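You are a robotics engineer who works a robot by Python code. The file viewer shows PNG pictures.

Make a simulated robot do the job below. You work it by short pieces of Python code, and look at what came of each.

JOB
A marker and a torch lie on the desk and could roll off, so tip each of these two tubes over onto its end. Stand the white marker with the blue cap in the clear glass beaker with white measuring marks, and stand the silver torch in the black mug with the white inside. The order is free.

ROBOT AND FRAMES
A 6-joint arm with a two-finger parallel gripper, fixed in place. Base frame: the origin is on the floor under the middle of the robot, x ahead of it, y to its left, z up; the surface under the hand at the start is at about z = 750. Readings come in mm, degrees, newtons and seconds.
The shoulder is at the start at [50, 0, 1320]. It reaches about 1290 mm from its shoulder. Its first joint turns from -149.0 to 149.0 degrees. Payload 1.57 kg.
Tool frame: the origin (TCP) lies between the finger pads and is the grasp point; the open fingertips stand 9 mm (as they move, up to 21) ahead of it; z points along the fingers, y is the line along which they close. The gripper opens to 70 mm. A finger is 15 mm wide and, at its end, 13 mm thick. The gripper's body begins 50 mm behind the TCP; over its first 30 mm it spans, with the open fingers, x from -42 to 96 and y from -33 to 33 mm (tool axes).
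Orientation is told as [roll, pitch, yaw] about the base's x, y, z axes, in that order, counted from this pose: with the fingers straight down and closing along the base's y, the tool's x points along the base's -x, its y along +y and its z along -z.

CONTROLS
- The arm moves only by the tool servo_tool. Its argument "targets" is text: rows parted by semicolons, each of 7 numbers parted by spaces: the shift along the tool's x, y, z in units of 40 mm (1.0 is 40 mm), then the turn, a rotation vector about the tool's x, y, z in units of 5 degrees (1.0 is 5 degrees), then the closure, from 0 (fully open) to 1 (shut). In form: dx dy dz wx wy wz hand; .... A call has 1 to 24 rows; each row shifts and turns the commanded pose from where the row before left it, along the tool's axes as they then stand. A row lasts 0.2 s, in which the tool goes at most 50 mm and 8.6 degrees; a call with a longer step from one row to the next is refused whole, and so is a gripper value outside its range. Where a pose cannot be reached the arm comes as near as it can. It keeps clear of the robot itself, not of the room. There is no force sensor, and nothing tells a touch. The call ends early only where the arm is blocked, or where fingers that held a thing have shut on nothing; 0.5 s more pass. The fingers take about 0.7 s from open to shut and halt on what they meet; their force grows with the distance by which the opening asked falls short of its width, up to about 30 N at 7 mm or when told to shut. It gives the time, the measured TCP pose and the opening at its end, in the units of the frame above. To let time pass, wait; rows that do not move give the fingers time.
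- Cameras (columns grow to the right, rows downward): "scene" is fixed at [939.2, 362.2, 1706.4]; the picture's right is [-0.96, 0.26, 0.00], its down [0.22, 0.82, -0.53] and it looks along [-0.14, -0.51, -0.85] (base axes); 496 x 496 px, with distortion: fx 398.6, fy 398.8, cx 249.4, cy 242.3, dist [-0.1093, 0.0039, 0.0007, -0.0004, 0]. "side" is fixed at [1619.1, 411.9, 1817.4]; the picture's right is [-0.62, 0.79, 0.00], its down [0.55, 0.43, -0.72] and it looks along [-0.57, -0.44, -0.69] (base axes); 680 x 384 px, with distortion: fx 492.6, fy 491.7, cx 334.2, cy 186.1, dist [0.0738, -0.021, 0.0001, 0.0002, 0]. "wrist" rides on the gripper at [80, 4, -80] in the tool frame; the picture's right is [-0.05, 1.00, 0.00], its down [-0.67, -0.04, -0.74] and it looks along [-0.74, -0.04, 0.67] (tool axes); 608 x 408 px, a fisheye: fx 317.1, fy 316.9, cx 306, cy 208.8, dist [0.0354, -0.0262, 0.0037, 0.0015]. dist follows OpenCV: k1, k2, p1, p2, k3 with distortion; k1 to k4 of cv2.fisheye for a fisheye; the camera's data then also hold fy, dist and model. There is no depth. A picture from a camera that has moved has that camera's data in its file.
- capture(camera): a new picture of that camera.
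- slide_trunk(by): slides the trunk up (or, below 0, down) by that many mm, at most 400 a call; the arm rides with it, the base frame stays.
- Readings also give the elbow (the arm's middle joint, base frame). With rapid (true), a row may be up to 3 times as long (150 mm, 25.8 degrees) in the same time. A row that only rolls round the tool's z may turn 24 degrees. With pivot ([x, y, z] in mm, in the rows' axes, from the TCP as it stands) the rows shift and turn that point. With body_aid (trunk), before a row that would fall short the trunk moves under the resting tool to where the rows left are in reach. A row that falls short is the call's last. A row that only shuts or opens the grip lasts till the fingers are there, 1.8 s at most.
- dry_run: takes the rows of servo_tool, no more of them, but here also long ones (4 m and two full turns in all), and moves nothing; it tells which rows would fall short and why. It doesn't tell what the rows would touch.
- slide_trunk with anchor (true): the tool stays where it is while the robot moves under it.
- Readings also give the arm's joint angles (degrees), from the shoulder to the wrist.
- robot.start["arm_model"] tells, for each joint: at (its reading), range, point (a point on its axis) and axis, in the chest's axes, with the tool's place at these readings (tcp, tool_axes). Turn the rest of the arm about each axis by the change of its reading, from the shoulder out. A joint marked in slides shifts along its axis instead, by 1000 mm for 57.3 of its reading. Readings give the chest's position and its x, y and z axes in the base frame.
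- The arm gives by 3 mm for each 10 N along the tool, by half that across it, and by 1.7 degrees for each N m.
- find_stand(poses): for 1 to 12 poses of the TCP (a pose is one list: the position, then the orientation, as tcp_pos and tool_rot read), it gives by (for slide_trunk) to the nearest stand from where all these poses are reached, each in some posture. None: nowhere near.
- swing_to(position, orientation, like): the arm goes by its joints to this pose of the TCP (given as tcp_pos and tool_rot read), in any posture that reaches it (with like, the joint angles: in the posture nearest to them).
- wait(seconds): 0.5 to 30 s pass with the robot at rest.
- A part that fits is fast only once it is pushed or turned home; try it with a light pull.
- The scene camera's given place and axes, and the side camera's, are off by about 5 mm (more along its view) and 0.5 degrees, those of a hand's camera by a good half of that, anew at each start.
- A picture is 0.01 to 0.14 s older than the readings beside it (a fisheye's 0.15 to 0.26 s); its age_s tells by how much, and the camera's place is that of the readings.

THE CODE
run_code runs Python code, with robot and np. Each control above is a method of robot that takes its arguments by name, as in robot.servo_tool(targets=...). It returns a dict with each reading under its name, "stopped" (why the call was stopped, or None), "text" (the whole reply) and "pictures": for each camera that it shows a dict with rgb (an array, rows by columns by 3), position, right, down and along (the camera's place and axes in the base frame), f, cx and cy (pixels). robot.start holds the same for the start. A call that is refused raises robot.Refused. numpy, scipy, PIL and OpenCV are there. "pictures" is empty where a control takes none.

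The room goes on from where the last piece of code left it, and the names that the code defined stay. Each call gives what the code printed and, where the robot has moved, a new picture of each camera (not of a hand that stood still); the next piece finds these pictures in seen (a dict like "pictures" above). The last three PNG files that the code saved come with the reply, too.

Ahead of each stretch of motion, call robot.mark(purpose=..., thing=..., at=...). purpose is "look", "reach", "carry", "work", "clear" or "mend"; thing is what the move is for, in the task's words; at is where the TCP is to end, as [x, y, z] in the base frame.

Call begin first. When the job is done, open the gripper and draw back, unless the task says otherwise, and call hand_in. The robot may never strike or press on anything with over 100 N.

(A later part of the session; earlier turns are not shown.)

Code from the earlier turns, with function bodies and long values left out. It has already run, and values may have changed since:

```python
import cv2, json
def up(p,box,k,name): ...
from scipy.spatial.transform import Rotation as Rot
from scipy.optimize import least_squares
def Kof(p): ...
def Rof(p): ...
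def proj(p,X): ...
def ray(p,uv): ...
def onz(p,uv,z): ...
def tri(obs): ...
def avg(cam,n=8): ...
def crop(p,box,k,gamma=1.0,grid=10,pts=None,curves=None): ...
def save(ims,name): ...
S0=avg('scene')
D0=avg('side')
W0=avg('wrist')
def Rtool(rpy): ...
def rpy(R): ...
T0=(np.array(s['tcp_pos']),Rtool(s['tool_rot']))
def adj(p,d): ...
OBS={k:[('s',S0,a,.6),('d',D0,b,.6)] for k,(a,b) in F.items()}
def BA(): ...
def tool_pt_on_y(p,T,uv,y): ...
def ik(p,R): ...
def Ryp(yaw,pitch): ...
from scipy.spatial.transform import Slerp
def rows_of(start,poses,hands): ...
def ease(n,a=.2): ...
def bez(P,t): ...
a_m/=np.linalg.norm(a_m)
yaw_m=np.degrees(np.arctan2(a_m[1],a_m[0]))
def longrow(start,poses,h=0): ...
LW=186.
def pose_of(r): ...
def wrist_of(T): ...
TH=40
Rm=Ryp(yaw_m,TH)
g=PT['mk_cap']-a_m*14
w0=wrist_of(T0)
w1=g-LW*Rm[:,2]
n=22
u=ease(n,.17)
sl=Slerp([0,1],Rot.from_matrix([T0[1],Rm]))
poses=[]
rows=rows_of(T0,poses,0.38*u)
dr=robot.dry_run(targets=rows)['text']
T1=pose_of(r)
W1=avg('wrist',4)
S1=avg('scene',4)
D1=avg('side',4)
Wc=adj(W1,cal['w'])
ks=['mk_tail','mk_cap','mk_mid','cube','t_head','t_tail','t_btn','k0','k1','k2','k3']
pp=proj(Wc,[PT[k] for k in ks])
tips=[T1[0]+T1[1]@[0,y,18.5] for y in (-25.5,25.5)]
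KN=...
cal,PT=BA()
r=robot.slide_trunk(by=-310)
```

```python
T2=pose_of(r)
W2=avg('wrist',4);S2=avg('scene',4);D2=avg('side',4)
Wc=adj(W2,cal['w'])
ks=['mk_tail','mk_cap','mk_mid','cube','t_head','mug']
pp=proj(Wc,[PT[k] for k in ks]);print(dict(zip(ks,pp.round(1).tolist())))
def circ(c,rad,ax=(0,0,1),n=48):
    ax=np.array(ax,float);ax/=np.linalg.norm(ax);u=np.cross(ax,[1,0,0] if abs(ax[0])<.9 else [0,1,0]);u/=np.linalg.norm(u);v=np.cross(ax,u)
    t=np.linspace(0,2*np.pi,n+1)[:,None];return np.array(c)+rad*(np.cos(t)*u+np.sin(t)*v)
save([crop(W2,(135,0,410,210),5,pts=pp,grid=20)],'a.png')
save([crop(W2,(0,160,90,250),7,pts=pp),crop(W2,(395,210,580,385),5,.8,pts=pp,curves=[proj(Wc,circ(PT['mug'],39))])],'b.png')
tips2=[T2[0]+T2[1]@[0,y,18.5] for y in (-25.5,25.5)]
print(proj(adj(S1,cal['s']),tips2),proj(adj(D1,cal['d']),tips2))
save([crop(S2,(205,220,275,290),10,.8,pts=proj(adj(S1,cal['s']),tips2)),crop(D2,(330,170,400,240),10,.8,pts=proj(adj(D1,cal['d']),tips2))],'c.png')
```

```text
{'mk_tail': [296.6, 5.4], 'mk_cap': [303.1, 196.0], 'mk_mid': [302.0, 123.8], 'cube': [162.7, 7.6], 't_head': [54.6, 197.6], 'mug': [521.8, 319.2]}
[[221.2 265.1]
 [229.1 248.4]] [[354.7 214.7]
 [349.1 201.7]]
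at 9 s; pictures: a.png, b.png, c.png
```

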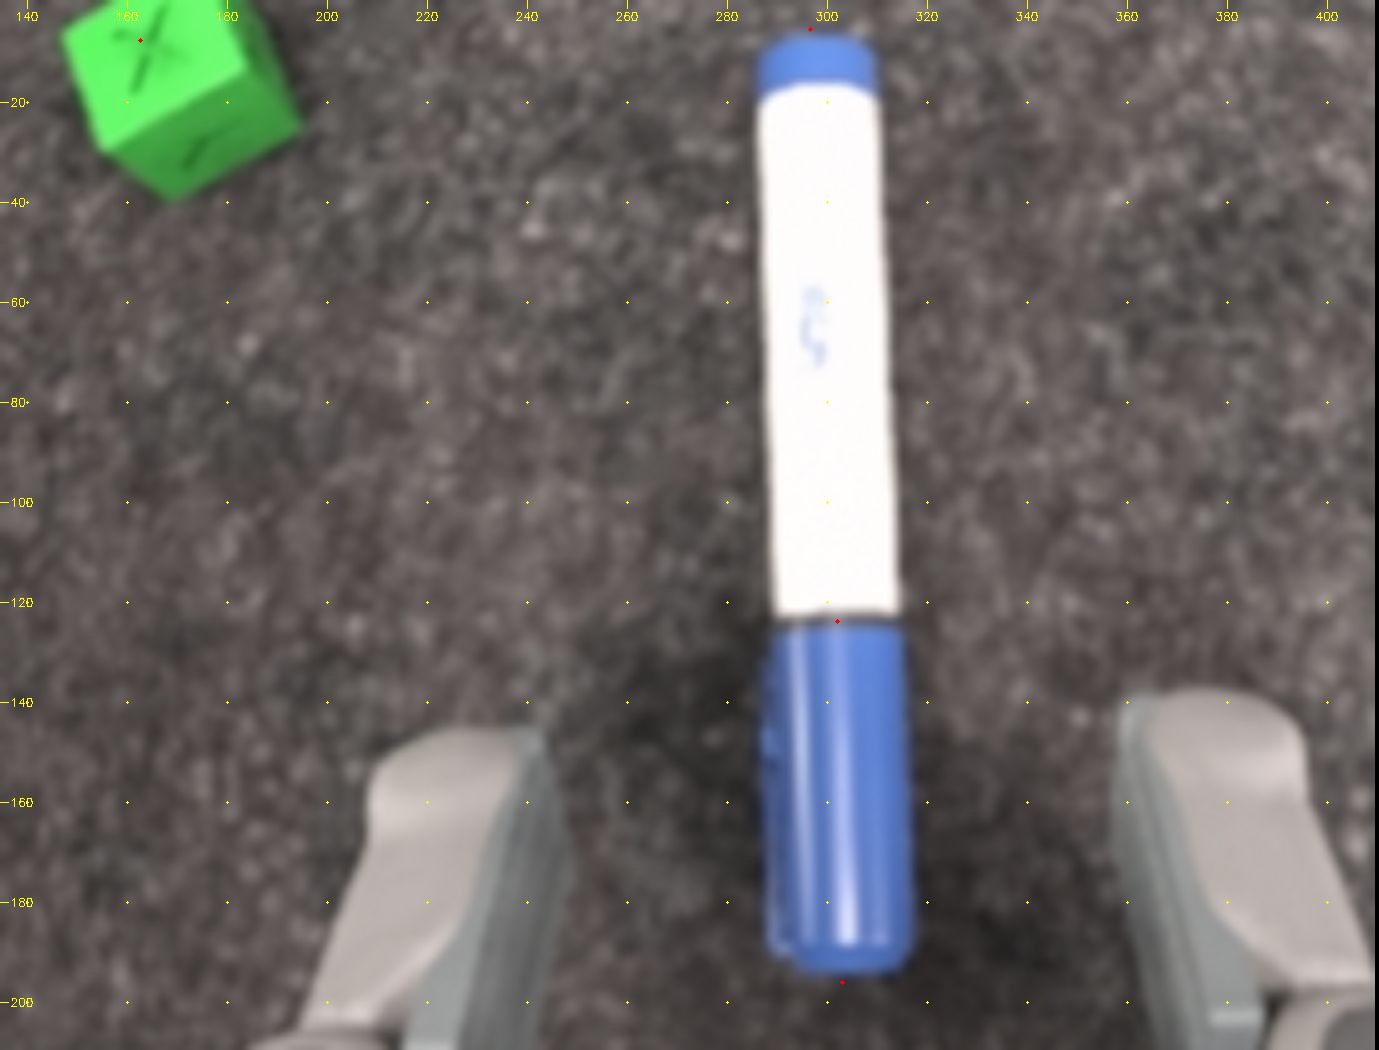

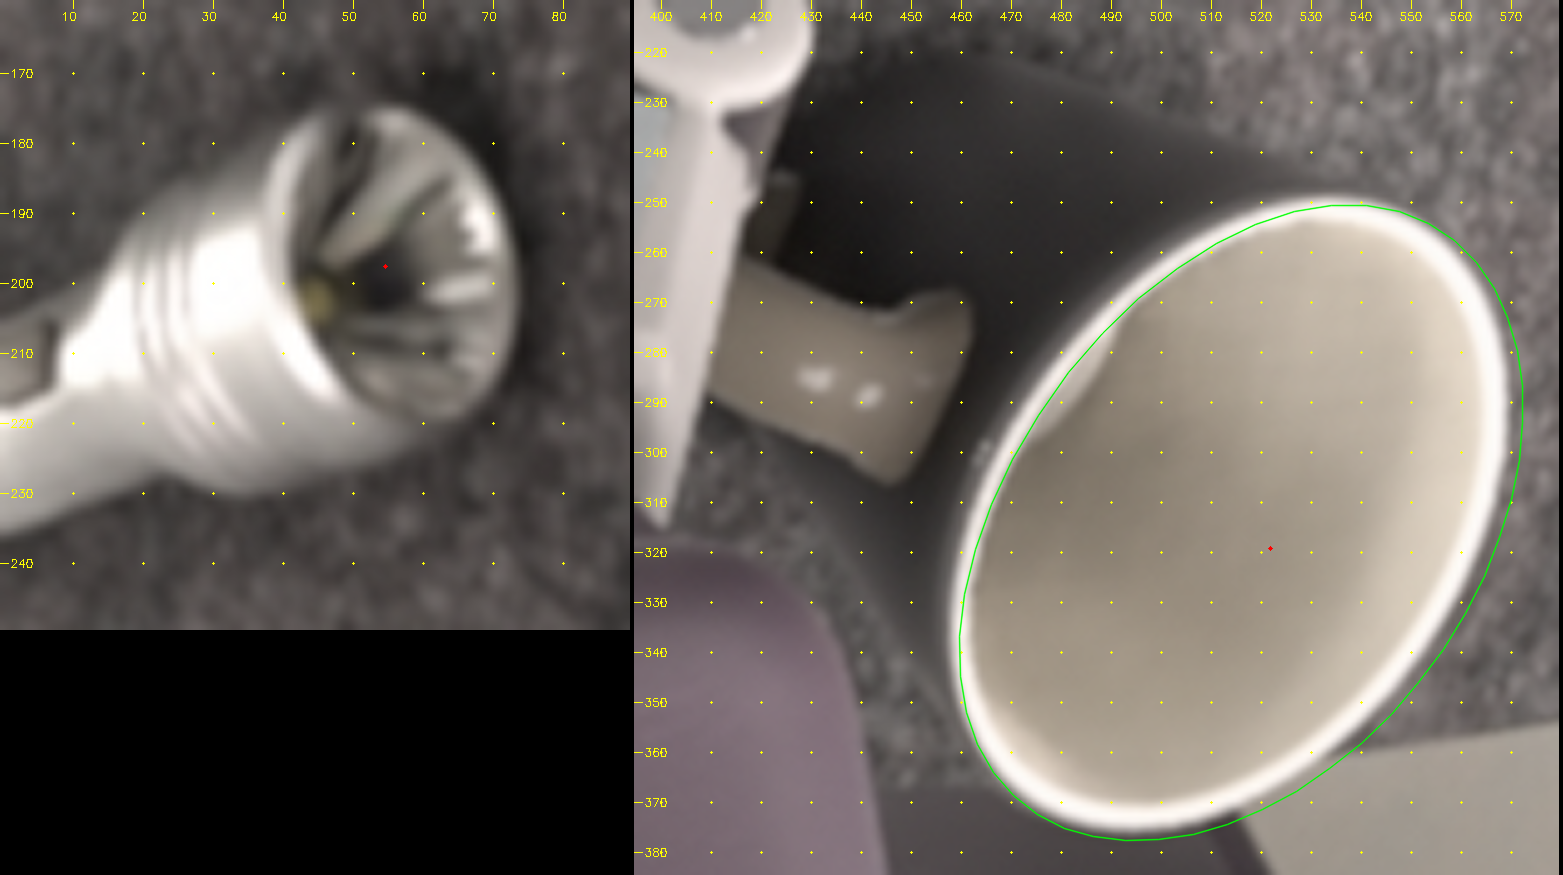

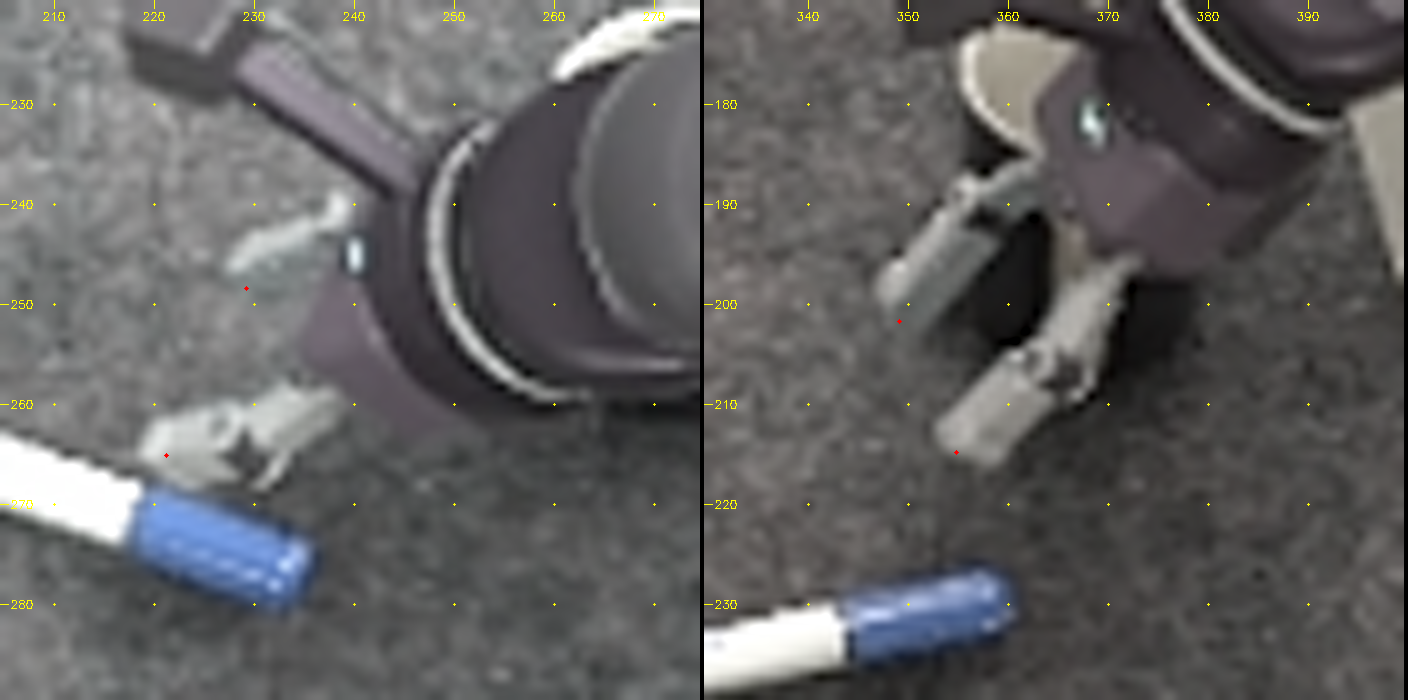

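```python
for k,uv in dict(mk_tail=(297.8,9.5),mk_cap=(304.2,194),mk_mid=(302.2,124.5),cube=(164.8,10),t_head=(55.6,197.3),mug=(519.3,317.3)).items():
    OBS[k].append(('w',W2,uv,1.3))
KN+=[('s',S0,(221.2,266),tips2[0],1),('s',S0,(229.3,248.4),tips2[1],1),('d',D0,(355.3,214.3),tips2[0],1),('d',D0,(349.3,201.3),tips2[1],1)]
cal,PT=BA()
Wc=adj(W2,cal['w'])
for k in ('mk_cap','mk_mid','mk_tail'): print(k,(PT[k]-T2[0])@T2[1][:,1],(PT[k]-T2[0])@a_m)
for uv in [(243,146),(250,174)]: print(tool_pt_on_y(Wc,T2,uv,-21.65))
for uv in [(359,140),(357,168)]: print(tool_pt_on_y(Wc,T2,uv,21.65))
# desk height by texture matching between wrist views
def ortho(p,z,xs,ys):
    X,Y=np.meshgrid(xs,ys);uv=proj(p,np.c_[X.ravel(),Y.ravel(),np.full(X.size,z)]).astype(np.float32)
    g=cv2.cvtColor(p['rgb'],cv2.COLOR_RGB2GRAY).astype(np.float32)
    return cv2.remap(g,uv[:,0].reshape(X.shape),uv[:,1].reshape(X.shape),cv2.INTER_CUBIC)
def bp(a,s1=2,s2=8): return cv2.GaussianBlur(a,(0,0),s1)-cv2.GaussianBlur(a,(0,0),s2)
def match(pa,pb,c,z=750,h=25,m=8):
    A=bp(ortho(pa,z,np.arange(-h,h+1)+c[0],np.arange(-h,h+1)+c[1]));B=bp(ortho(pb,z,np.arange(-h-m,h+m+1)+c[0],np.arange(-h-m,h+m+1)+c[1]))
    M=cv2.matchTemplate(B,A,cv2.TM_CCOEFF_NORMED);j,i=np.unravel_index(M.argmax(),M.shape)
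    if min(i,j)==0 or max(i,j)==2*m: return None,0
    sub=lambda a,b,c:.5*(a-c)/(a-2*b+c)
    return np.array([i-m+sub(*M[j,i-1:i+2]),j-m+sub(*M[j-1:j+2,i])]),M.max()
W1c=adj(W1,cal['w'])
A=[];b=[]
for uv in [(u,v) for u in (70,120,180,240,360,420,480,540) for v in (45,90,130)]:
    c=onz(Wc,uv,750);d,q=match(Wc,W1c,c)
    if q>.75:
        k=(c[:2]-W1c['position'][:2])/(W1c['position'][2]-750)-(c[:2]-Wc['position'][:2])/(Wc['position'][2]-750)
        e=c[:2]-Wc['position'][:2]
        A+=[[k[0],1,0,-e[1]/100],[k[1],0,1,e[0]/100]];b+=list(d)
x,*_=np.linalg.lstsq(np.array(A),np.array(b),rcond=None);print(len(b)//2,'desk z',750+x[0],x,np.std(np.array(A)@x-b))
```

```text
s [np.float64(0.74), np.float64(-1.0), np.float64(-5.07), np.float64(0.19), np.float64(-0.15), np.float64(0.21)]
d [np.float64(-0.78), np.float64(-0.66), np.float64(-2.34), np.float64(-0.12), np.float64(0.2), np.float64(-0.1)]
w [np.float64(1.45), np.float64(0.53), np.float64(0.41), np.float64(0.06), np.float64(-0.11), np.float64(-0.24)]
mug [ 726.2 -165.4  843.2] +- [1.  0.9 1.6] [[0.5, 0.1], [0.1, 0.2], [-0.6, 0.5], [0.1, 0.2]]
mk_tail [ 957.  -188.   760.2] +- [1.2 1.2 2.5] [[0.6, 0.1], [-0.0, 0.3], [0.1, 0.6], [-0.0, -1.2]]
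mk_cap [ 847.  -106.1  759.9] +- [1.  0.9 2.2] [[-0.2, 0.0], [-0.4, 0.0], [-0.1, -0.1], [0.6, -0.3], [-0.4, 0.9]]
mk_mid [ 885.9 -135.7  760.5] +- [1.  0.9 2.2] [[0.4, 0.4], [-0.3, -0.1], [0.0, 0.4], [0.3, 0.0], [-0.0, -0.2]]
t_head [978.3  57.6 773.2] +- [1.3 1.2 1.9] [[0.2, 0.3], [-0.3, -0.3], [-0.0, -0.2], [-0.3, -0.5], [0.0, 0.1]]
t_tail [1049.   200.7  763.1] +- [1.7 1.6 3.8] [[-0.0, -0.1], [0.1, 0.1]]
t_btn [1016.3  121.9  784.9] +- [1.5 1.3 2.7] [[-0.2, 0.0], [0.1, -0.0], [0.2, 0.1]]
bk_top [1115.7 -372.3  842.9] +- [1.6 2.3 2.7] [[-0.1, 0.4], [-0.3, -0.5], [0.7, -1.1]]
bk_bot [1116.  -371.6  752.1] +- [1.7 2.4 3. ] [[0.0, 0.8], [-0.4, -0.6], [0.1, -0.4]]
cube [1021.  -113.5  774.8] +- [1.2 1.  1.8] [[-0.0, 0.2], [0.3, -0.0], [-0.7, -0.2], [0.7, 0.4], [-0.4, -0.8]]
k0 [1239.9  -82.8  827.3] +- [1.6 1.5 2.4] [[-0.1, -0.3], [0.2, 0.2], [0.1, 0.0]]
k1 [1212.8  -88.6  827. ] +- [1.6 1.5 2.4] [[-0.2, -0.2], [0.3, 0.1], [0.2, -0.0]]
k2 [1185.6  -94.5  826.7] +- [1.5 1.5 2.4] [[-0.3, -0.2], [0.3, 0.1], [0.3, 0.1]]
k3 [1159.3  -99.8  827.2] +- [1.5 1.4 2.4] [[-0.2, -0.1], [0.2, 0.1], [0.2, 0.1]]
estop [207.6  45.5 276.2] +- [ 9.9  4.  14.5] [[-0.1, -0.2], [0.2, 0.2]]
led [205.5 -53.6 271.4] +- [10.1  4.9 14.8] [[-0.1, -0.3], [0.2, 0.2]]
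pole [ 350.  -486.2  988.8] +- [6.5 6.9 6.1] [[-0.0, -0.2], [0.1, 0.3]]
hingeR [ 577.  -586.1  916.3] +- [1.7 2.5 2.8] [[0.2, 0.1], [-0.4, -0.2], [0.5, -0.2]]
hingeL [ 804.6 -689.6  916.4] +- [3.  6.3 5.1] [[-0.0, -0.3], [0.1, 0.3]]
[[0.3, 0.3], [-0.5, -0.0], [0.5, -0.3], [-0.1, -0.4], [-0.1, -1.2], [0.2, 0.2], [-0.9, -0.1], [-0.1, 0.3], [0.1, -1.2], [-0.0, -0.2], [-0.6, 0.1], [-0.2, 0.1]]
mk_cap -3.4728808875799615 12.938379827887056
mk_mid -2.4041240066986718 -35.9817110956356
mk_tail -1.9046798382290095 -124.25909468780094
[  7.5 -21.6  17. ]
[ -7.7 -21.6  17.7]
[12.4 21.6 10.7]
[-0.8 21.6 10.7]
10 desk z 746.3663977025301 [-3.6 -0.2  0.1  0. ] 0.127987753398107
at 9 s; pictures: none, as the robot has not moved
```

```python
save([crop(W0,(125,150,225,270),7,grid=10),crop(W0,(385,140,485,260),7,grid=10)],'a.png')
save([crop(W2,(165,135,265,255),7,grid=10),crop(W2,(345,128,445,248),7,grid=10)],'b.png')
VIEWS=[('s',S0),('d',D0),('w',W0),('w',W1),('w',W2)]
def texobs(ref,views,zd,grid):
    out=[]
    pr=adj(ref[1],cal[ref[0]]); ps=[adj(p,cal[c]) for c,p in views]
    def inside(p,X):
        u,v=proj(p,X)[0];h,w=p['rgb'].shape[:2];return 22<u<w-22 and 22<v<h-22
    for c in grid:
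        X=np.r_[c,zd]
        if not inside(pr,X): continue
        ob=[(ref[0],ref[1],proj(pr,X)[0])]
        for (cn,p),pa in zip(views,ps):
            if p is ref[1] or not inside(pa,X): continue
            A=ortho(pa,zd,np.arange(-40,41,2)+c[0],np.arange(-40,41,2)+c[1]);B=ortho(pr,zd,np.arange(-40,41,2)+c[0],np.arange(-40,41,2)+c[1])
            if A.max()>165 or B.max()>175 or A.std()>19 or B.std()>19: continue
            d,q=match(pr,pa,c,zd,30,10)
            if q>.72: ob.append((cn,p,proj(pa,np.r_[c+d,zd])[0]))
        if len(ob)>1: out.append((X,ob))
    return out
grid=[np.array([x,y],float) for x in range(500,1350,45) for y in range(-600,330,45) if 810<x-y<1690]
TX=texobs(VIEWS[0],VIEWS,749,grid)
print(len(TX),[sum(any(o[1] is p for o in ob) for X,ob in TX) for c,p in VIEWS])
```

```text
140 [140, 98, 33, 87, 14]
at 9 s; pictures: a.png, b.png
```

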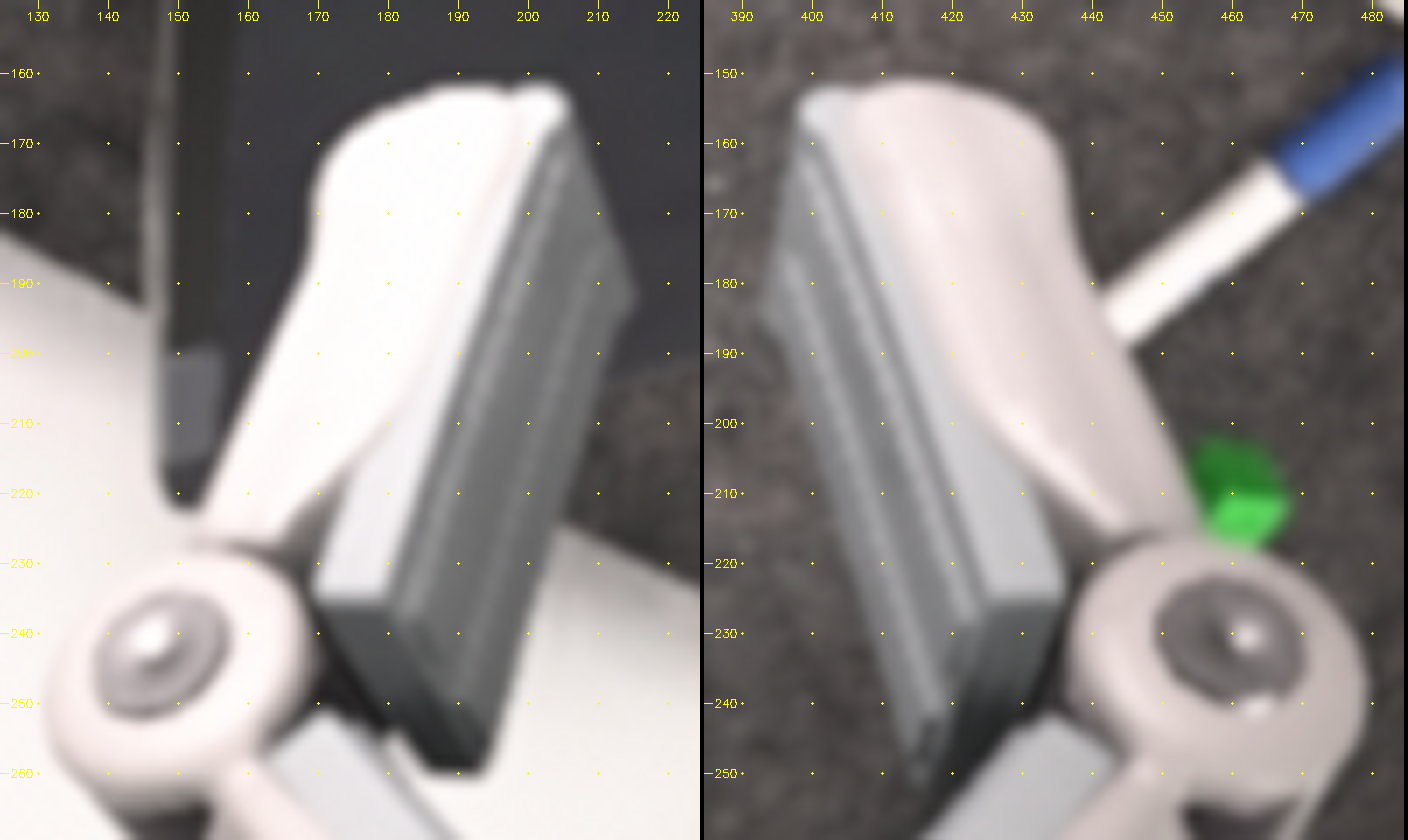

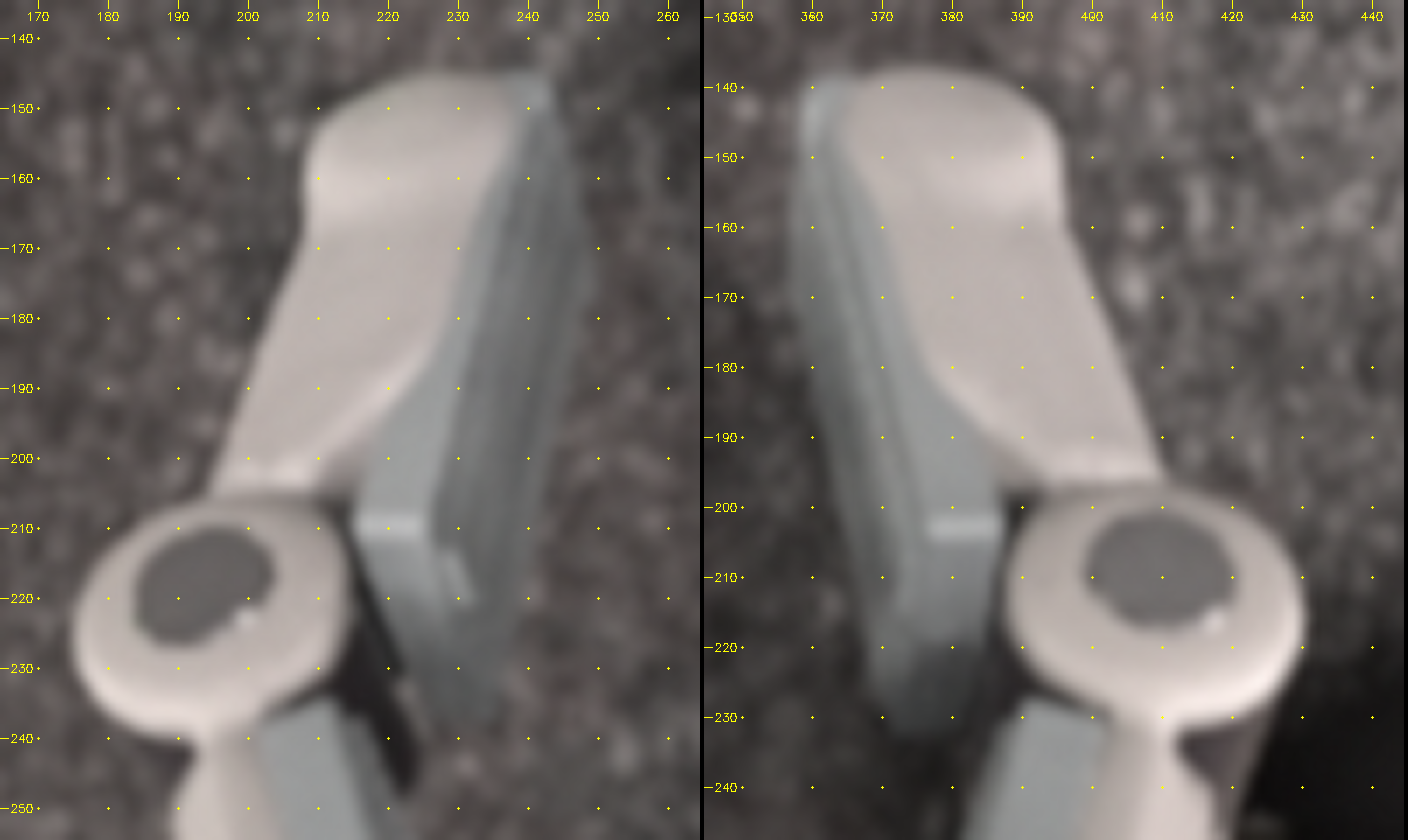

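```python
grid2=[np.array([x,y],float) for x in range(700,1100,30) for y in range(-350,150,30) if 810<x-y<1690]
TX2=texobs(VIEWS[4],VIEWS,749,grid2);print(len(TX2))
def toolcam(p,T):
    q=dict(p);q['position']=T[1].T@(p['position']-T[0]);q['right'],q['down'],q['along']=Rof(p)@T[1];return q
WT=toolcam(W2,T2);print(WT['position'],toolcam(W0,T0)['position'],toolcam(W1,T1)['position'])
def rays(p,uv):
    uv=np.array(uv,float).reshape(-1,1,2); d=np.array(p['dist'],float)
    n=(cv2.fisheye.undistortPoints if p['model']=='fisheye' else cv2.undistortPoints)(uv,Kof(p),d).reshape(-1,2)
    return np.c_[n,np.ones(len(n))]@Rof(p)
def BA2(TXs,fing=True):
    keys=list(OBS); X0=np.array([PT[k] if k in PT else tri([(o[1],o[2]) for o in OBS[k]])[0] for k in keys])
    idx={'s':0,'d':6,'w':12}; wv=[p for c,p in VIEWS if c=='w']; nw=len(wv)
    sig=np.r_[3,3,5,.4,.4,.4,3,3,5,.4,.4,.4,2,2,3,.25,.25,.25,[.5,.5,.5,.15,.15,.15]*nw]; nc=len(sig)
    pairs={}
    for X,ob in TXs:
        for o in ob[1:]: pairs.setdefault((id(ob[0][1]),id(o[1])),[]).append((ob[0][2],o[2]))
    pairs={k:np.array(v) for k,v in pairs.items()}
    def cams(x):
        C={id(S0):adj(S0,x[0:6]),id(D0):adj(D0,x[6:12])}
        for i,p in enumerate(wv): C[id(p)]=adj(p,x[12:18]+x[18+6*i:24+6*i])
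        return C
    def res(x,parts=False):
        C=cams(x);zd=x[nc];fs=x[nc+1:nc+5];X=x[nc+5:].reshape(-1,3);r=[x[:nc]/sig]
        for k,Xk in zip(keys,X):
            for c,p,uv,sg in OBS[k]: r.append((proj(C[id(p)],Xk)[0]-uv)/sg)
        for c,p,uv,Xk,sg in KN: r.append((proj(C[id(p)],Xk)[0]-uv)/sg)
        tx=[]
        for (a,b),v in pairs.items():
            P=[]
            for cam,uv in ((C[a],v[:,0]),(C[b],v[:,1])):
                d=rays(cam,uv);P.append(cam['position'][:2]+d[:,:2]*((zd-cam['position'][2])/d[:,2:]))
            tx.append((P[0]-P[1]).ravel())
        r+= [t/.6 for t in tx]
        w=adj(WT,x[12:18])
        f1=(proj(w,[[fs[0],-fs[1],fs[2]],[fs[0],fs[1],fs[2]],[fs[0],-fs[1]+13.25,fs[3]],[fs[0],fs[1]-13.25,fs[3]]])-[(147.6,243.2),(459.8,231.3),(193.6,218.3),(409.7,209)]).ravel()
        f2=(proj(w,[[7,-35,9],[-7,-35,9],[7,35,9],[-7,35,9]])-[(205.5,163),(215.5,192),(398,154.5),(392.5,184)]).ravel()
        r+=[f1/.6,f2/(1.5 if fing else 100)]
        if parts: return tx,f1,f2
        return np.concatenate(r)
    x0=np.r_[cal['s'],cal['d'],cal['w'],np.zeros(6*nw),749,10,44,-27,-20,X0.ravel()]
    o=least_squares(res,x0,loss='soft_l1',f_scale=2,max_nfev=15)
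    cov=np.linalg.inv(o.jac.T@o.jac);sd=np.sqrt(np.diag(cov))
    print('desk',o.x[nc],sd[nc],'screw',o.x[nc+1:nc+5]);print(np.round(o.x[:nc].reshape(-1,6),2).tolist())
    tx,f1,f2=res(o.x,True);print([round(float(np.median(abs(t))),2) for t in tx],f1,f2)
    C=cams(o.x);print([(proj(C[id(p)],X)[0]-uv).round(1).tolist() for c,p,uv,X,sg in KN])
    return {c:o.x[i:i+6] for c,i in idx.items()},dict(zip(keys,o.x[nc+5:].reshape(-1,3))),o.x[nc],C
cal2,PT2,ZD,CAM=BA2(TX+TX2)
for k in PT2: print(k,PT2[k])
for k in ('mk_cap','mk_mid','mk_tail'): print(k,(PT2[k]-T2[0])@T2[1][:,1],(PT2[k]-T2[0])@a_m)
```

```text
39
[ 79.6   4.8 -80.3] [ 81.3   4.2 -79.6] [ 78.5   4.9 -78.4]
desk 749.2617167558968 0.9861642516320459 screw [  9.1  45.6 -28.3 -19.9]
[[-1.2, -1.86, -5.65, 0.27, -0.27, 0.22], [-3.61, -1.22, -3.68, -0.06, 0.09, 0.03], [0.86, 1.04, 1.93, -0.21, -0.04, -0.37], [0.21, 0.5, 1.62, 0.09, -0.17, 0.02], [0.97, 1.2, 0.14, 0.06, -0.05, 0.03], [0.91, 0.44, -2.27, 0.1, -0.05, 0.04]]
[0.16, 0.15, 0.2, 0.08, 0.11, 0.11, 0.1, 0.12] [ 0.  -2.4 -0.4 -2.  -0.4 -0.4  0.1  0.2] [ 1.1 -0.7  0.4 -2.9 -0.5 -1.4  0.1 -2.7]
[[0.3, 0.1], [-0.5, -0.1], [0.8, -0.5], [0.2, -0.6], [0.2, -1.3], [0.5, 0.2], [-0.5, -0.2], [0.2, 0.2], [0.1, -1.4], [-0.1, -0.5], [-0.6, -0.1], [-0.2, -0.2]]
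mug [ 726.1 -165.2  843.7]
mk_tail [ 957.  -188.2  759.7]
mk_cap [ 846.8 -106.   759.5]
mk_mid [ 885.8 -135.7  760.1]
t_head [978.5  57.9 772.9]
t_tail [1049.2  201.3  763. ]
t_btn [1016.4  122.1  784.3]
bk_top [1115.9 -372.   842.2]
bk_bot [1116.  -371.3  751.5]
cube [1021.2 -113.5  774.3]
k0 [1240.2  -82.8  826.5]
k1 [1213.1  -88.6  826.2]
k2 [1185.9  -94.5  825.9]
k3 [1159.4  -99.7  826.4]
estop [207.2  46.3 276.3]
led [205.1 -52.9 271.4]
pole [ 349.9 -486.1  988.6]
hingeR [ 577.5 -585.6  916. ]
hingeL [ 804.8 -689.4  915.8]
mk_cap -3.4598795250620777 13.097922693622959
mk_mid -2.303953472124983 -35.923367874493174
mk_tail -1.7273138817858698 -124.38517227916046
at 9 s; pictures: none, as the robot has not moved
```

```python
cal,PT=cal2,PT2
cur=(T2[0],Rm)
tgt=T2[0]-3.3*Rm[:,1]-1.5*a_m
robot.mark(purpose='reach',thing='white marker with the blue cap',at=[float(tgt[0]),float(tgt[1]),773.])
r=robot.servo_tool(targets=rows_of(cur,[(tgt,Rm)],[.38]));print(r['tcp_pos'],r['tool_rot'],r['stopped'],tgt)
r=robot.slide_trunk(by=-94);print(r['text'],r['stopped'])
pw=robot.capture(camera='wrist');print(pw['text']);W3=pw['pictures']['wrist']
save(crop(W3,(0,0,608,408),2,grid=0),'a.png')
```

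```text
[858.5, -113.8, 868.2] [0.1, 40.1, 144.0] None [ 858.6 -114.7  867.1]
time: 11.1
tcp_pos: [857.7, -114.4, 773.9]
tool_rot: [0.0, 40.1, 144.0]
grip_width: 43.3
joint angles: [3.6, 0.0, 6.1, 7.2, -24.2, -57.1, -140.4]
elbow: [662.3, -36.4, 918.7]
trunk travel left (down, up): [-411.0, 559.0]
chest position: [0.3, -0.3, 916.8]
chest axes: [[1.0, 0.0001, 0.0001], [-0.0001, 1.0, 0.0], [-0.0001, 0.0, 1.0]] None
taken
at 11 s; pictures: scene, wrist, side, a.png
```

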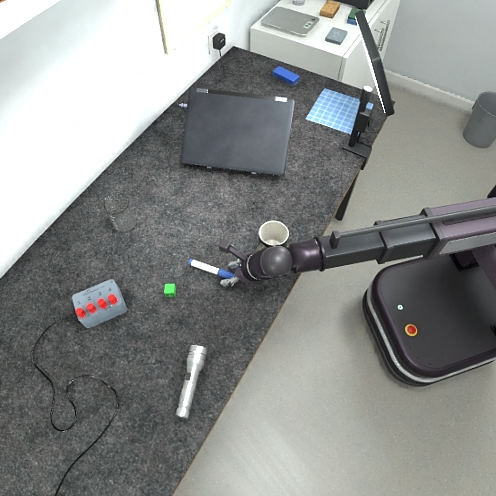

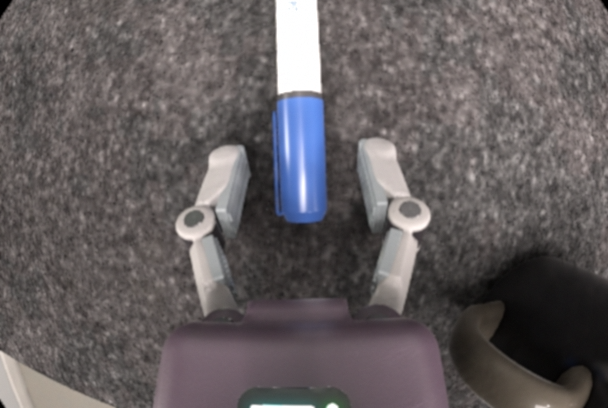

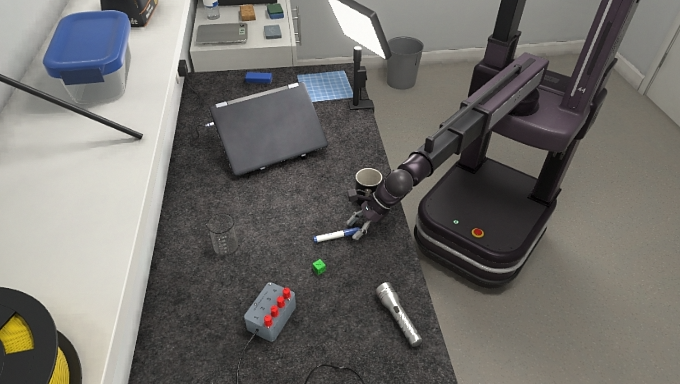

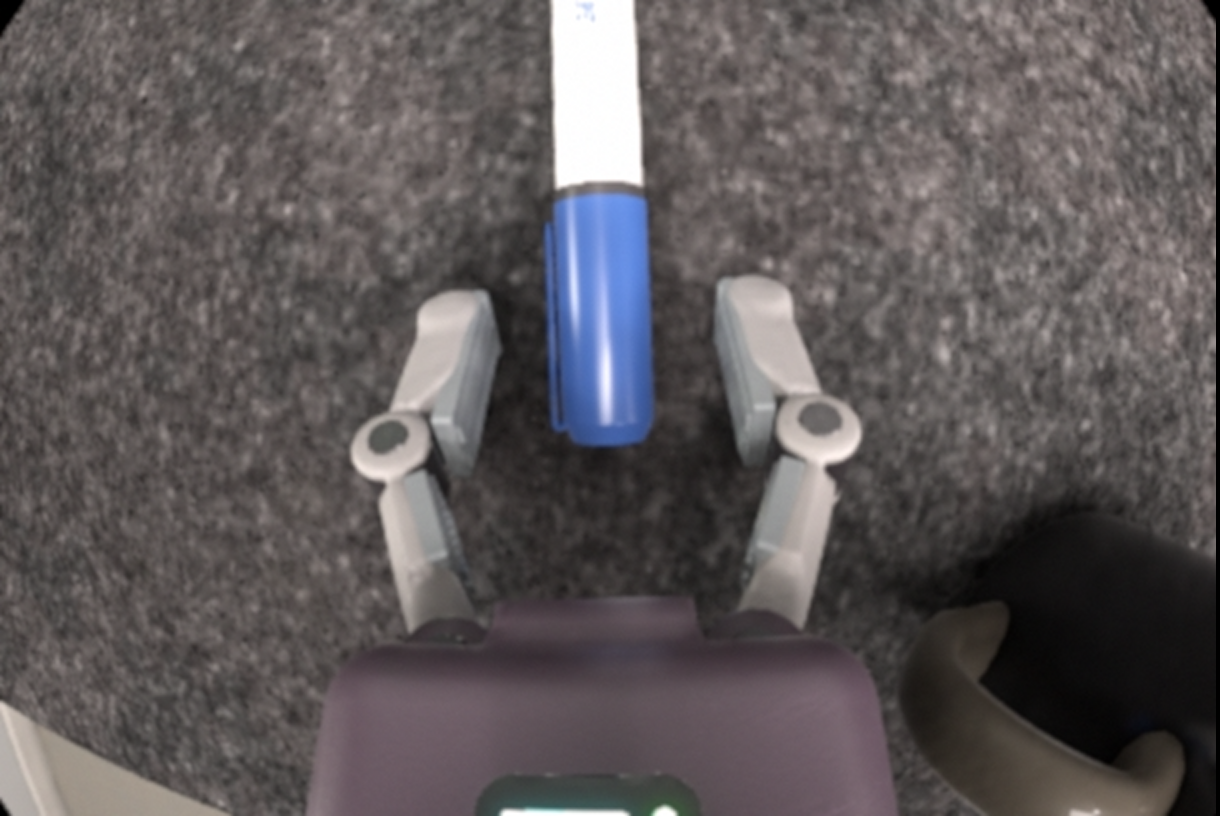

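```python
T3=pose_of(r)
r=robot.servo_tool(targets='0 0 0 0 0 0 1');print(r['text'],r['stopped'])
T3b=pose_of(r)
W4=avg('wrist',2)
save([crop(W3,(200,0,420,300),3,grid=20),crop(W4,(200,0,420,300),3,grid=20)],'a.png')
```

```text
time: 11.9
tcp_pos: [857.7, -114.4, 773.8]
tool_rot: [0.0, 39.9, 144.0]
grip_width: 20.0
joint angles: [3.6, 0.0, 6.1, 7.2, -24.1, -57.2, -140.4]
elbow: [662.3, -36.4, 918.7]
joints allow a turn about the tool's z of: [310.0, -30.0]
trunk travel left (down, up): [-411.0, 559.0]
chest position: [0.4, -0.3, 916.8]
chest axes: [[1.0, 0.0001, 0.0], [-0.0001, 1.0, 0.0], [0.0, 0.0, 1.0]] None
at 12 s; pictures: scene, wrist, side, a.png
```

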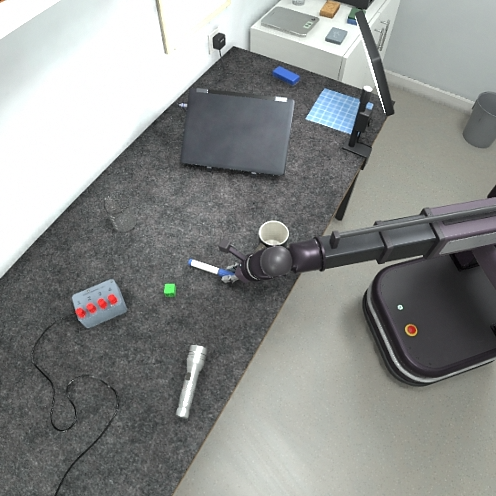

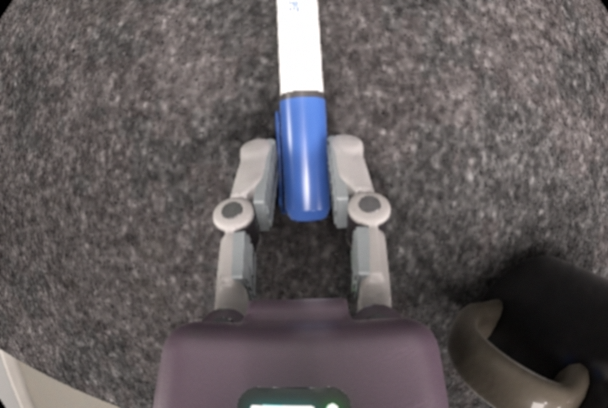

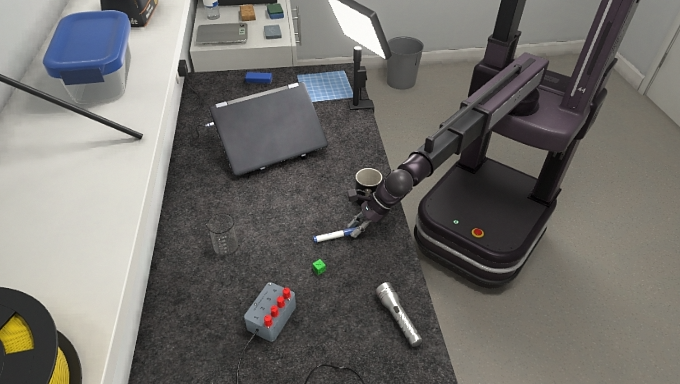

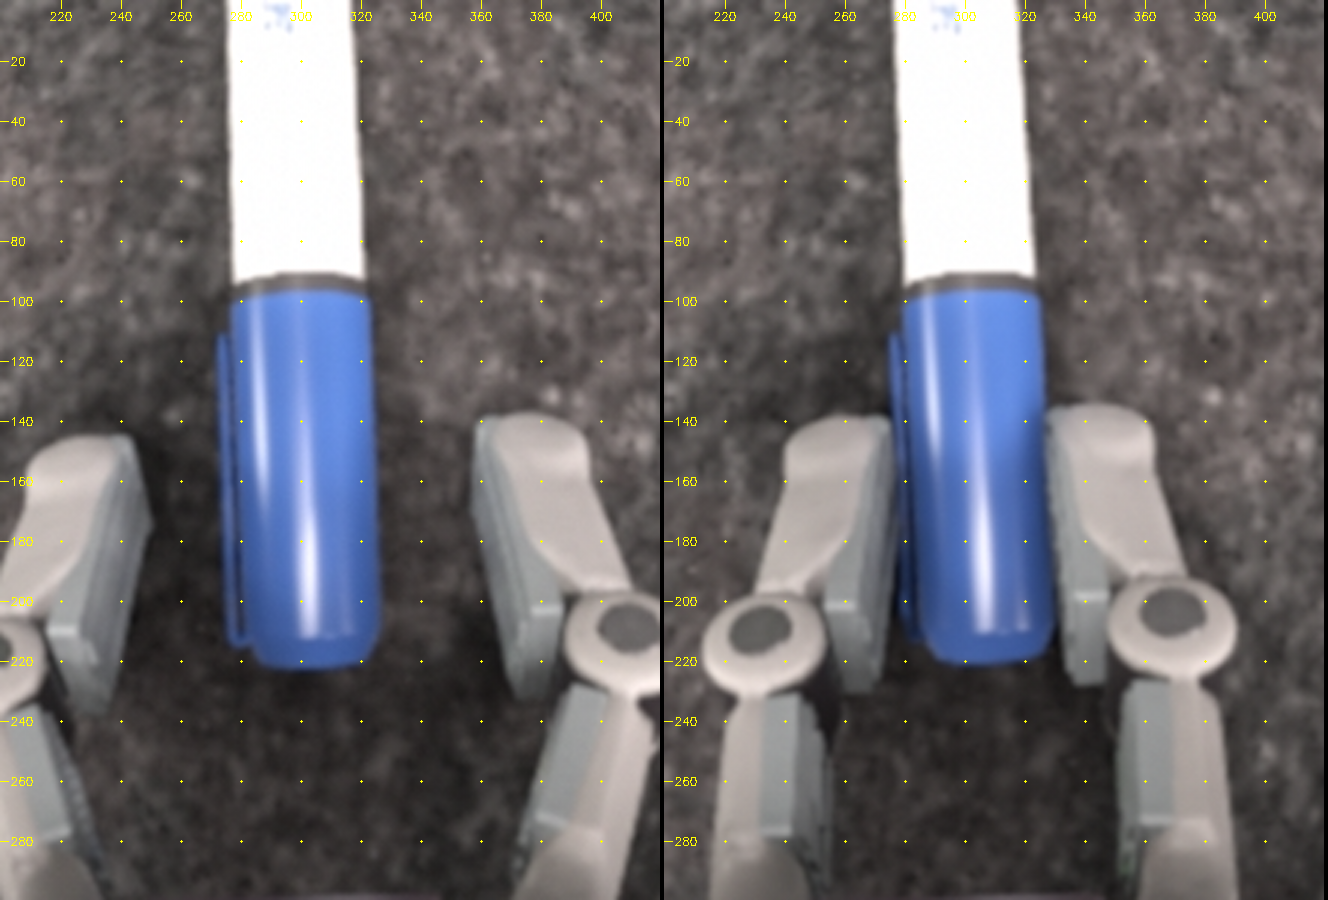

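```python
tail_t=Rm.T@(PT['mk_tail']-T3[0]);tail_t[1]=0.7;print(tail_t)
BK=np.array([1116.,-371.7])
Rb=Ryp(20,TH-90)
def level_path(Ta,Rb,wxy,n,a=.17,rot_end=1.0,via=None):
    w0=wrist_of(Ta);w1=np.r_[wxy,w0[2]];u=ease(n,a)
    m=int(round(n*rot_end));ur=np.r_[ease(m,a),np.ones(n-m)].clip(0,1)
    sl=Slerp([0,1],Rot.from_matrix([Ta[1],Rb]));out=[]
    P=[w0,w1] if via is None else [w0,np.r_[via,w0[2]],w1]
    for t,tr in zip(u,ur):
        Q=sl(tr).as_matrix();out.append((bez(P,t)+LW*Q[:,2],Q))
    return out
wb=np.r_[BK,0]-Rb@(tail_t+[0,0,LW])
Ta=(T3[0]+[0,0,200],Rm)
print(np.degrees(Rot.from_matrix(Rm.T@Rb).magnitude()))
poses=level_path(Ta,Rb,wb[:2],22)
for q,Q in poses:
    t=q+Q@tail_t;print(q,ik(q,Q),'tail',t,round(np.linalg.norm(t[:2]-BK)),'cam',q+Q@[96,0,-80])
_=rows_of(Ta,poses,[1]*22)
```

```text
[85.7  0.7 90.4]
141.26653541943878
[ 858.7 -116.4  973.1] [   3.8  713.2 1116.4  -23.7  -57.3 -139.8] tail [ 957.6 -190.6  958.1] 241 cam [ 876.2 -131.3 1096. ]
[ 861.6 -122.4  970.9] [   4.4  718.3 1116.4  -22.3  -57.7 -138.2] tail [ 957.9 -199.5  953.5] 234 cam [ 877.8 -142.8 1093.2]
[ 866.7 -132.1  967.5] [   5.5  727.1 1116.4  -19.8  -58.3 -135.5] tail [ 958.5 -213.4  945.6] 223 cam [ 880.3 -161.5 1088.2]
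[ 874.4 -145.1  963.1] [   6.9  739.8 1116.4  -16.4  -59.2 -131.7] tail [ 959.5 -231.4  934.5] 210 cam [ 883.4 -186.6 1080.6]
[ 883.3 -158.2  959.1] [   8.4  753.8 1116.4  -12.7  -60.1 -127.6] tail [ 960.9 -248.6  922.7] 198 cam [ 886.4 -211.8 1071.9]
[ 892.9 -170.8  955.8] [   9.8  768.4 1116.4   -8.9  -60.9 -123.5] tail [ 962.9 -263.8  911.3] 187 cam [ 889.3 -235.4 1062.7]
[ 903.4 -183.1  953.4] [  11.1  783.3 1116.4   -5.2  -61.6 -119.3] tail [ 965.7 -277.   900.5] 178 cam [ 892.  -257.3 1053.3]
[ 914.6 -195.   951.9] [  12.4  798.8 1116.4   -1.4  -62.2 -115. ] tail [ 969.4 -288.5  890.4] 169 cam [ 895.  -277.5 1043.7]
[ 926.7 -206.9  951.3] [  13.7  814.6 1116.4    2.4  -62.7 -110.6] tail [ 974.1 -298.3  881.2] 160 cam [ 898.1 -296.  1034.1]
[ 939.6 -218.9  951.5] [  14.9  830.8 1116.4    6.1  -63.  -106.2] tail [ 980.  -306.8  873.1] 151 cam [ 901.7 -312.8 1024.7]
[ 953.3 -231.1  952.7] [  16.1  847.3 1116.4    9.8  -63.2 -101.7] tail [ 987.2 -314.1  866.3] 141 cam [ 905.9 -328.1 1015.7]
[ 967.7 -243.7  954.8] [  17.2  864.2 1116.4   13.5  -63.3  -97.1] tail [ 995.7 -320.4  860.8] 131 cam [ 910.8 -341.8 1007.3]
[ 982.7 -256.9  957.7] [  18.3  881.4 1116.4   17.1  -63.2  -92.5] tail [1005.7 -326.1  856.7] 119 cam [ 916.4 -354.2  999.6]
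[ 998.4 -270.7  961.5] [  19.3  898.9 1116.4   20.6  -62.9  -87.7] tail [1017.  -331.3  854.2] 107 cam [ 923.  -365.4  992.7]
[1014.6 -285.4  965.9] [  20.3  916.7 1116.4   24.1  -62.4  -83. ] tail [1029.8 -336.5  853.3] 93 cam [ 930.6 -375.5  986.7]
[1031.3 -301.   971. ] [  21.3  934.8 1116.4   27.5  -61.8  -78.1] tail [1044.  -341.8  854. ] 78 cam [ 939.3 -384.8  981.9]
[1048.3 -317.6  976.7] [  22.2  953.1 1116.4   30.7  -60.9  -73.1] tail [1059.5 -347.6  856.3] 61 cam [ 949.1 -393.5  978.2]
[1065.6 -335.3  982.8] [  23.1  971.7 1116.4   33.9  -59.9  -68.1] tail [1076.3 -354.1  860.1] 43 cam [ 960.  -401.8  975.7]
[1081.9 -353.   988.8] [  23.9  989.2 1116.4   36.7  -58.8  -63.4] tail [1093.1 -361.1  865. ] 25 cam [ 971.3 -409.4  974.5]
[1093.6 -366.2  993.2] [  24.4 1001.9 1116.4   38.6  -57.9  -59.9] tail [1105.6 -366.7  869.2] 11 cam [ 980.  -414.9  974.4]
[1100.6 -374.4  995.9] [  24.8 1009.5 1116.4   39.7  -57.3  -57.8] tail [1113.4 -370.4  872.1] 3 cam [ 985.5 -418.2  974.6]
[1102.9 -377.2  996.8] [  24.9 1012.1 1116.4   40.1  -57.1  -57.1] tail [1116.  -371.7  873.1] 0 cam [ 987.3 -419.3  974.7]
at 12 s; pictures: none, as the robot has not moved
```

```python
robot.mark(purpose='carry',thing='white marker with the blue cap',at=[1103.,-377.,878.])
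r=robot.slide_trunk(by=210);print(r['tcp_pos'],r['tool_rot'],r['grip_width'],r['stopped'])
W5=robot.capture(camera='wrist')['pictures']['wrist']
def bluebox(p):
    a=p['rgb'].astype(int);m=(a[...,2]>a[...,0]+45)&(a[...,2]>90);m[:,:250]=0;m[:,360:]=0;m[260:]=0
    v,u=np.nonzero(m);return np.array([u.mean(),np.percentile(v,1),np.percentile(v,99)])
print(bluebox(W4),bluebox(W5))
if abs(bluebox(W4)-bluebox(W5)).max()<5 and r['grip_width']>16:
    Ta=((np.array(r['tcp_pos'])+T3[0]+[0,0,210])/2,Rm)
    poses=level_path(Ta,Rb,wb[:2],22);rows=rows_of(Ta,poses,[1]*22)
    dr=robot.dry_run(targets=rows)['text'];print(dr)
    if dr.startswith('every row'):
        r=robot.servo_tool(targets=rows);print(r['text'],r['stopped'],poses[-1][0])
```

```text
[857.9, -113.8, 983.7] [-0.1, 39.9, 144.0] 20.0 None
[303.6  98.  219. ] [303.8  98.  218. ]
every row is in reach
time: 19.4
tcp_pos: [1104.7, -377.3, 1006.2]
tool_rot: [-0.2, -50.0, 20.4]
grip_width: 20.0
joint angles: [24.9, 0.0, 14.8, 15.8, 40.1, -57.2, -57.4]
elbow: [879.4, -385.6, 1126.8]
joints allow a turn about the tool's z of: [230.0, -110.0]
trunk travel left (down, up): [-621.0, 349.0]
chest position: [0.1, 0.8, 1126.9]
chest axes: [[1.0, 0.0, 0.0], [0.0, 1.0, 0.0], [0.0, 0.0, 1.0]] None [1102.9 -377.2 1006.7]
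at 19 s; pictures: scene, wrist, side
```

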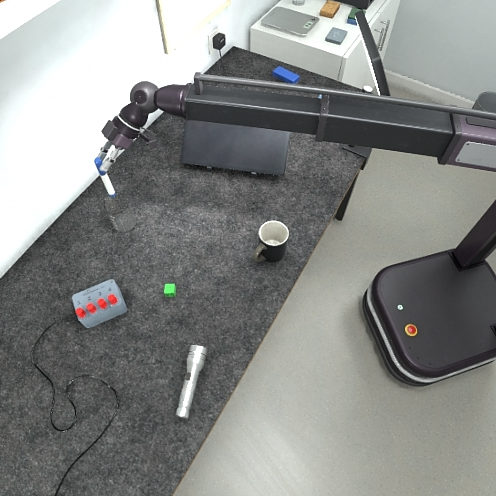

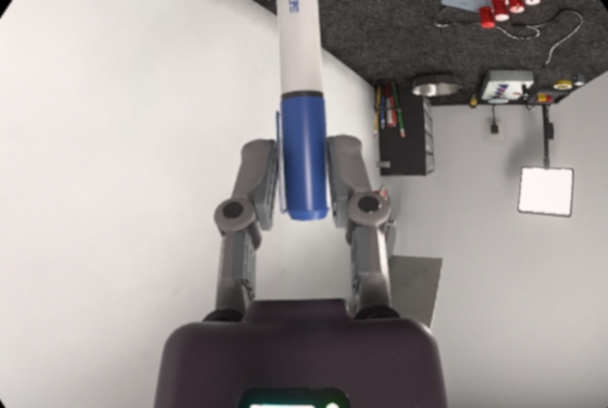

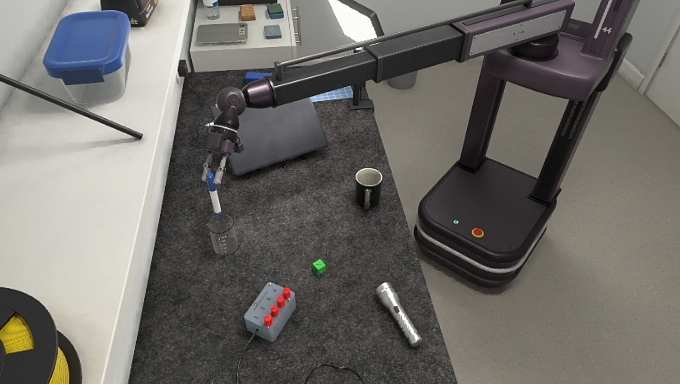

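```python
T5=pose_of(r)
S5=avg('scene',4);D5=avg('side',4)
S=adj(S0,cal['s']);D=adj(D0,cal['d'])
ax_t=Rm.T@a_m
tl=T5[0]+T5[1]@tail_t;pts=[tl,tl+T5[1]@ax_t*88.5,tl+T5[1]@ax_t*137.5];print(pts)
print(proj(S,pts),proj(D,pts))
cs=[circ([*BK,842],34),circ([*BK,750],32)]
save([crop(S5,(80,145,150,240),10,.8,pts=proj(S,pts),curves=[proj(S,c) for c in cs]),crop(D5,(185,165,255,260),10,.8,pts=proj(D,pts),curves=[proj(D,c) for c in cs])],'a.png')
```

```text
[array([1117.9, -372. ,  882.4]), array([1117.8, -371.8,  970.9]), array([1117.8, -371.7, 1019.9])]
[[111.9 193.9]
 [102.1 171.8]
 [ 96.1 158.2]] [[217.3 212.6]
 [211.5 188.2]
 [207.9 173.5]]
at 19 s; pictures: a.png
```

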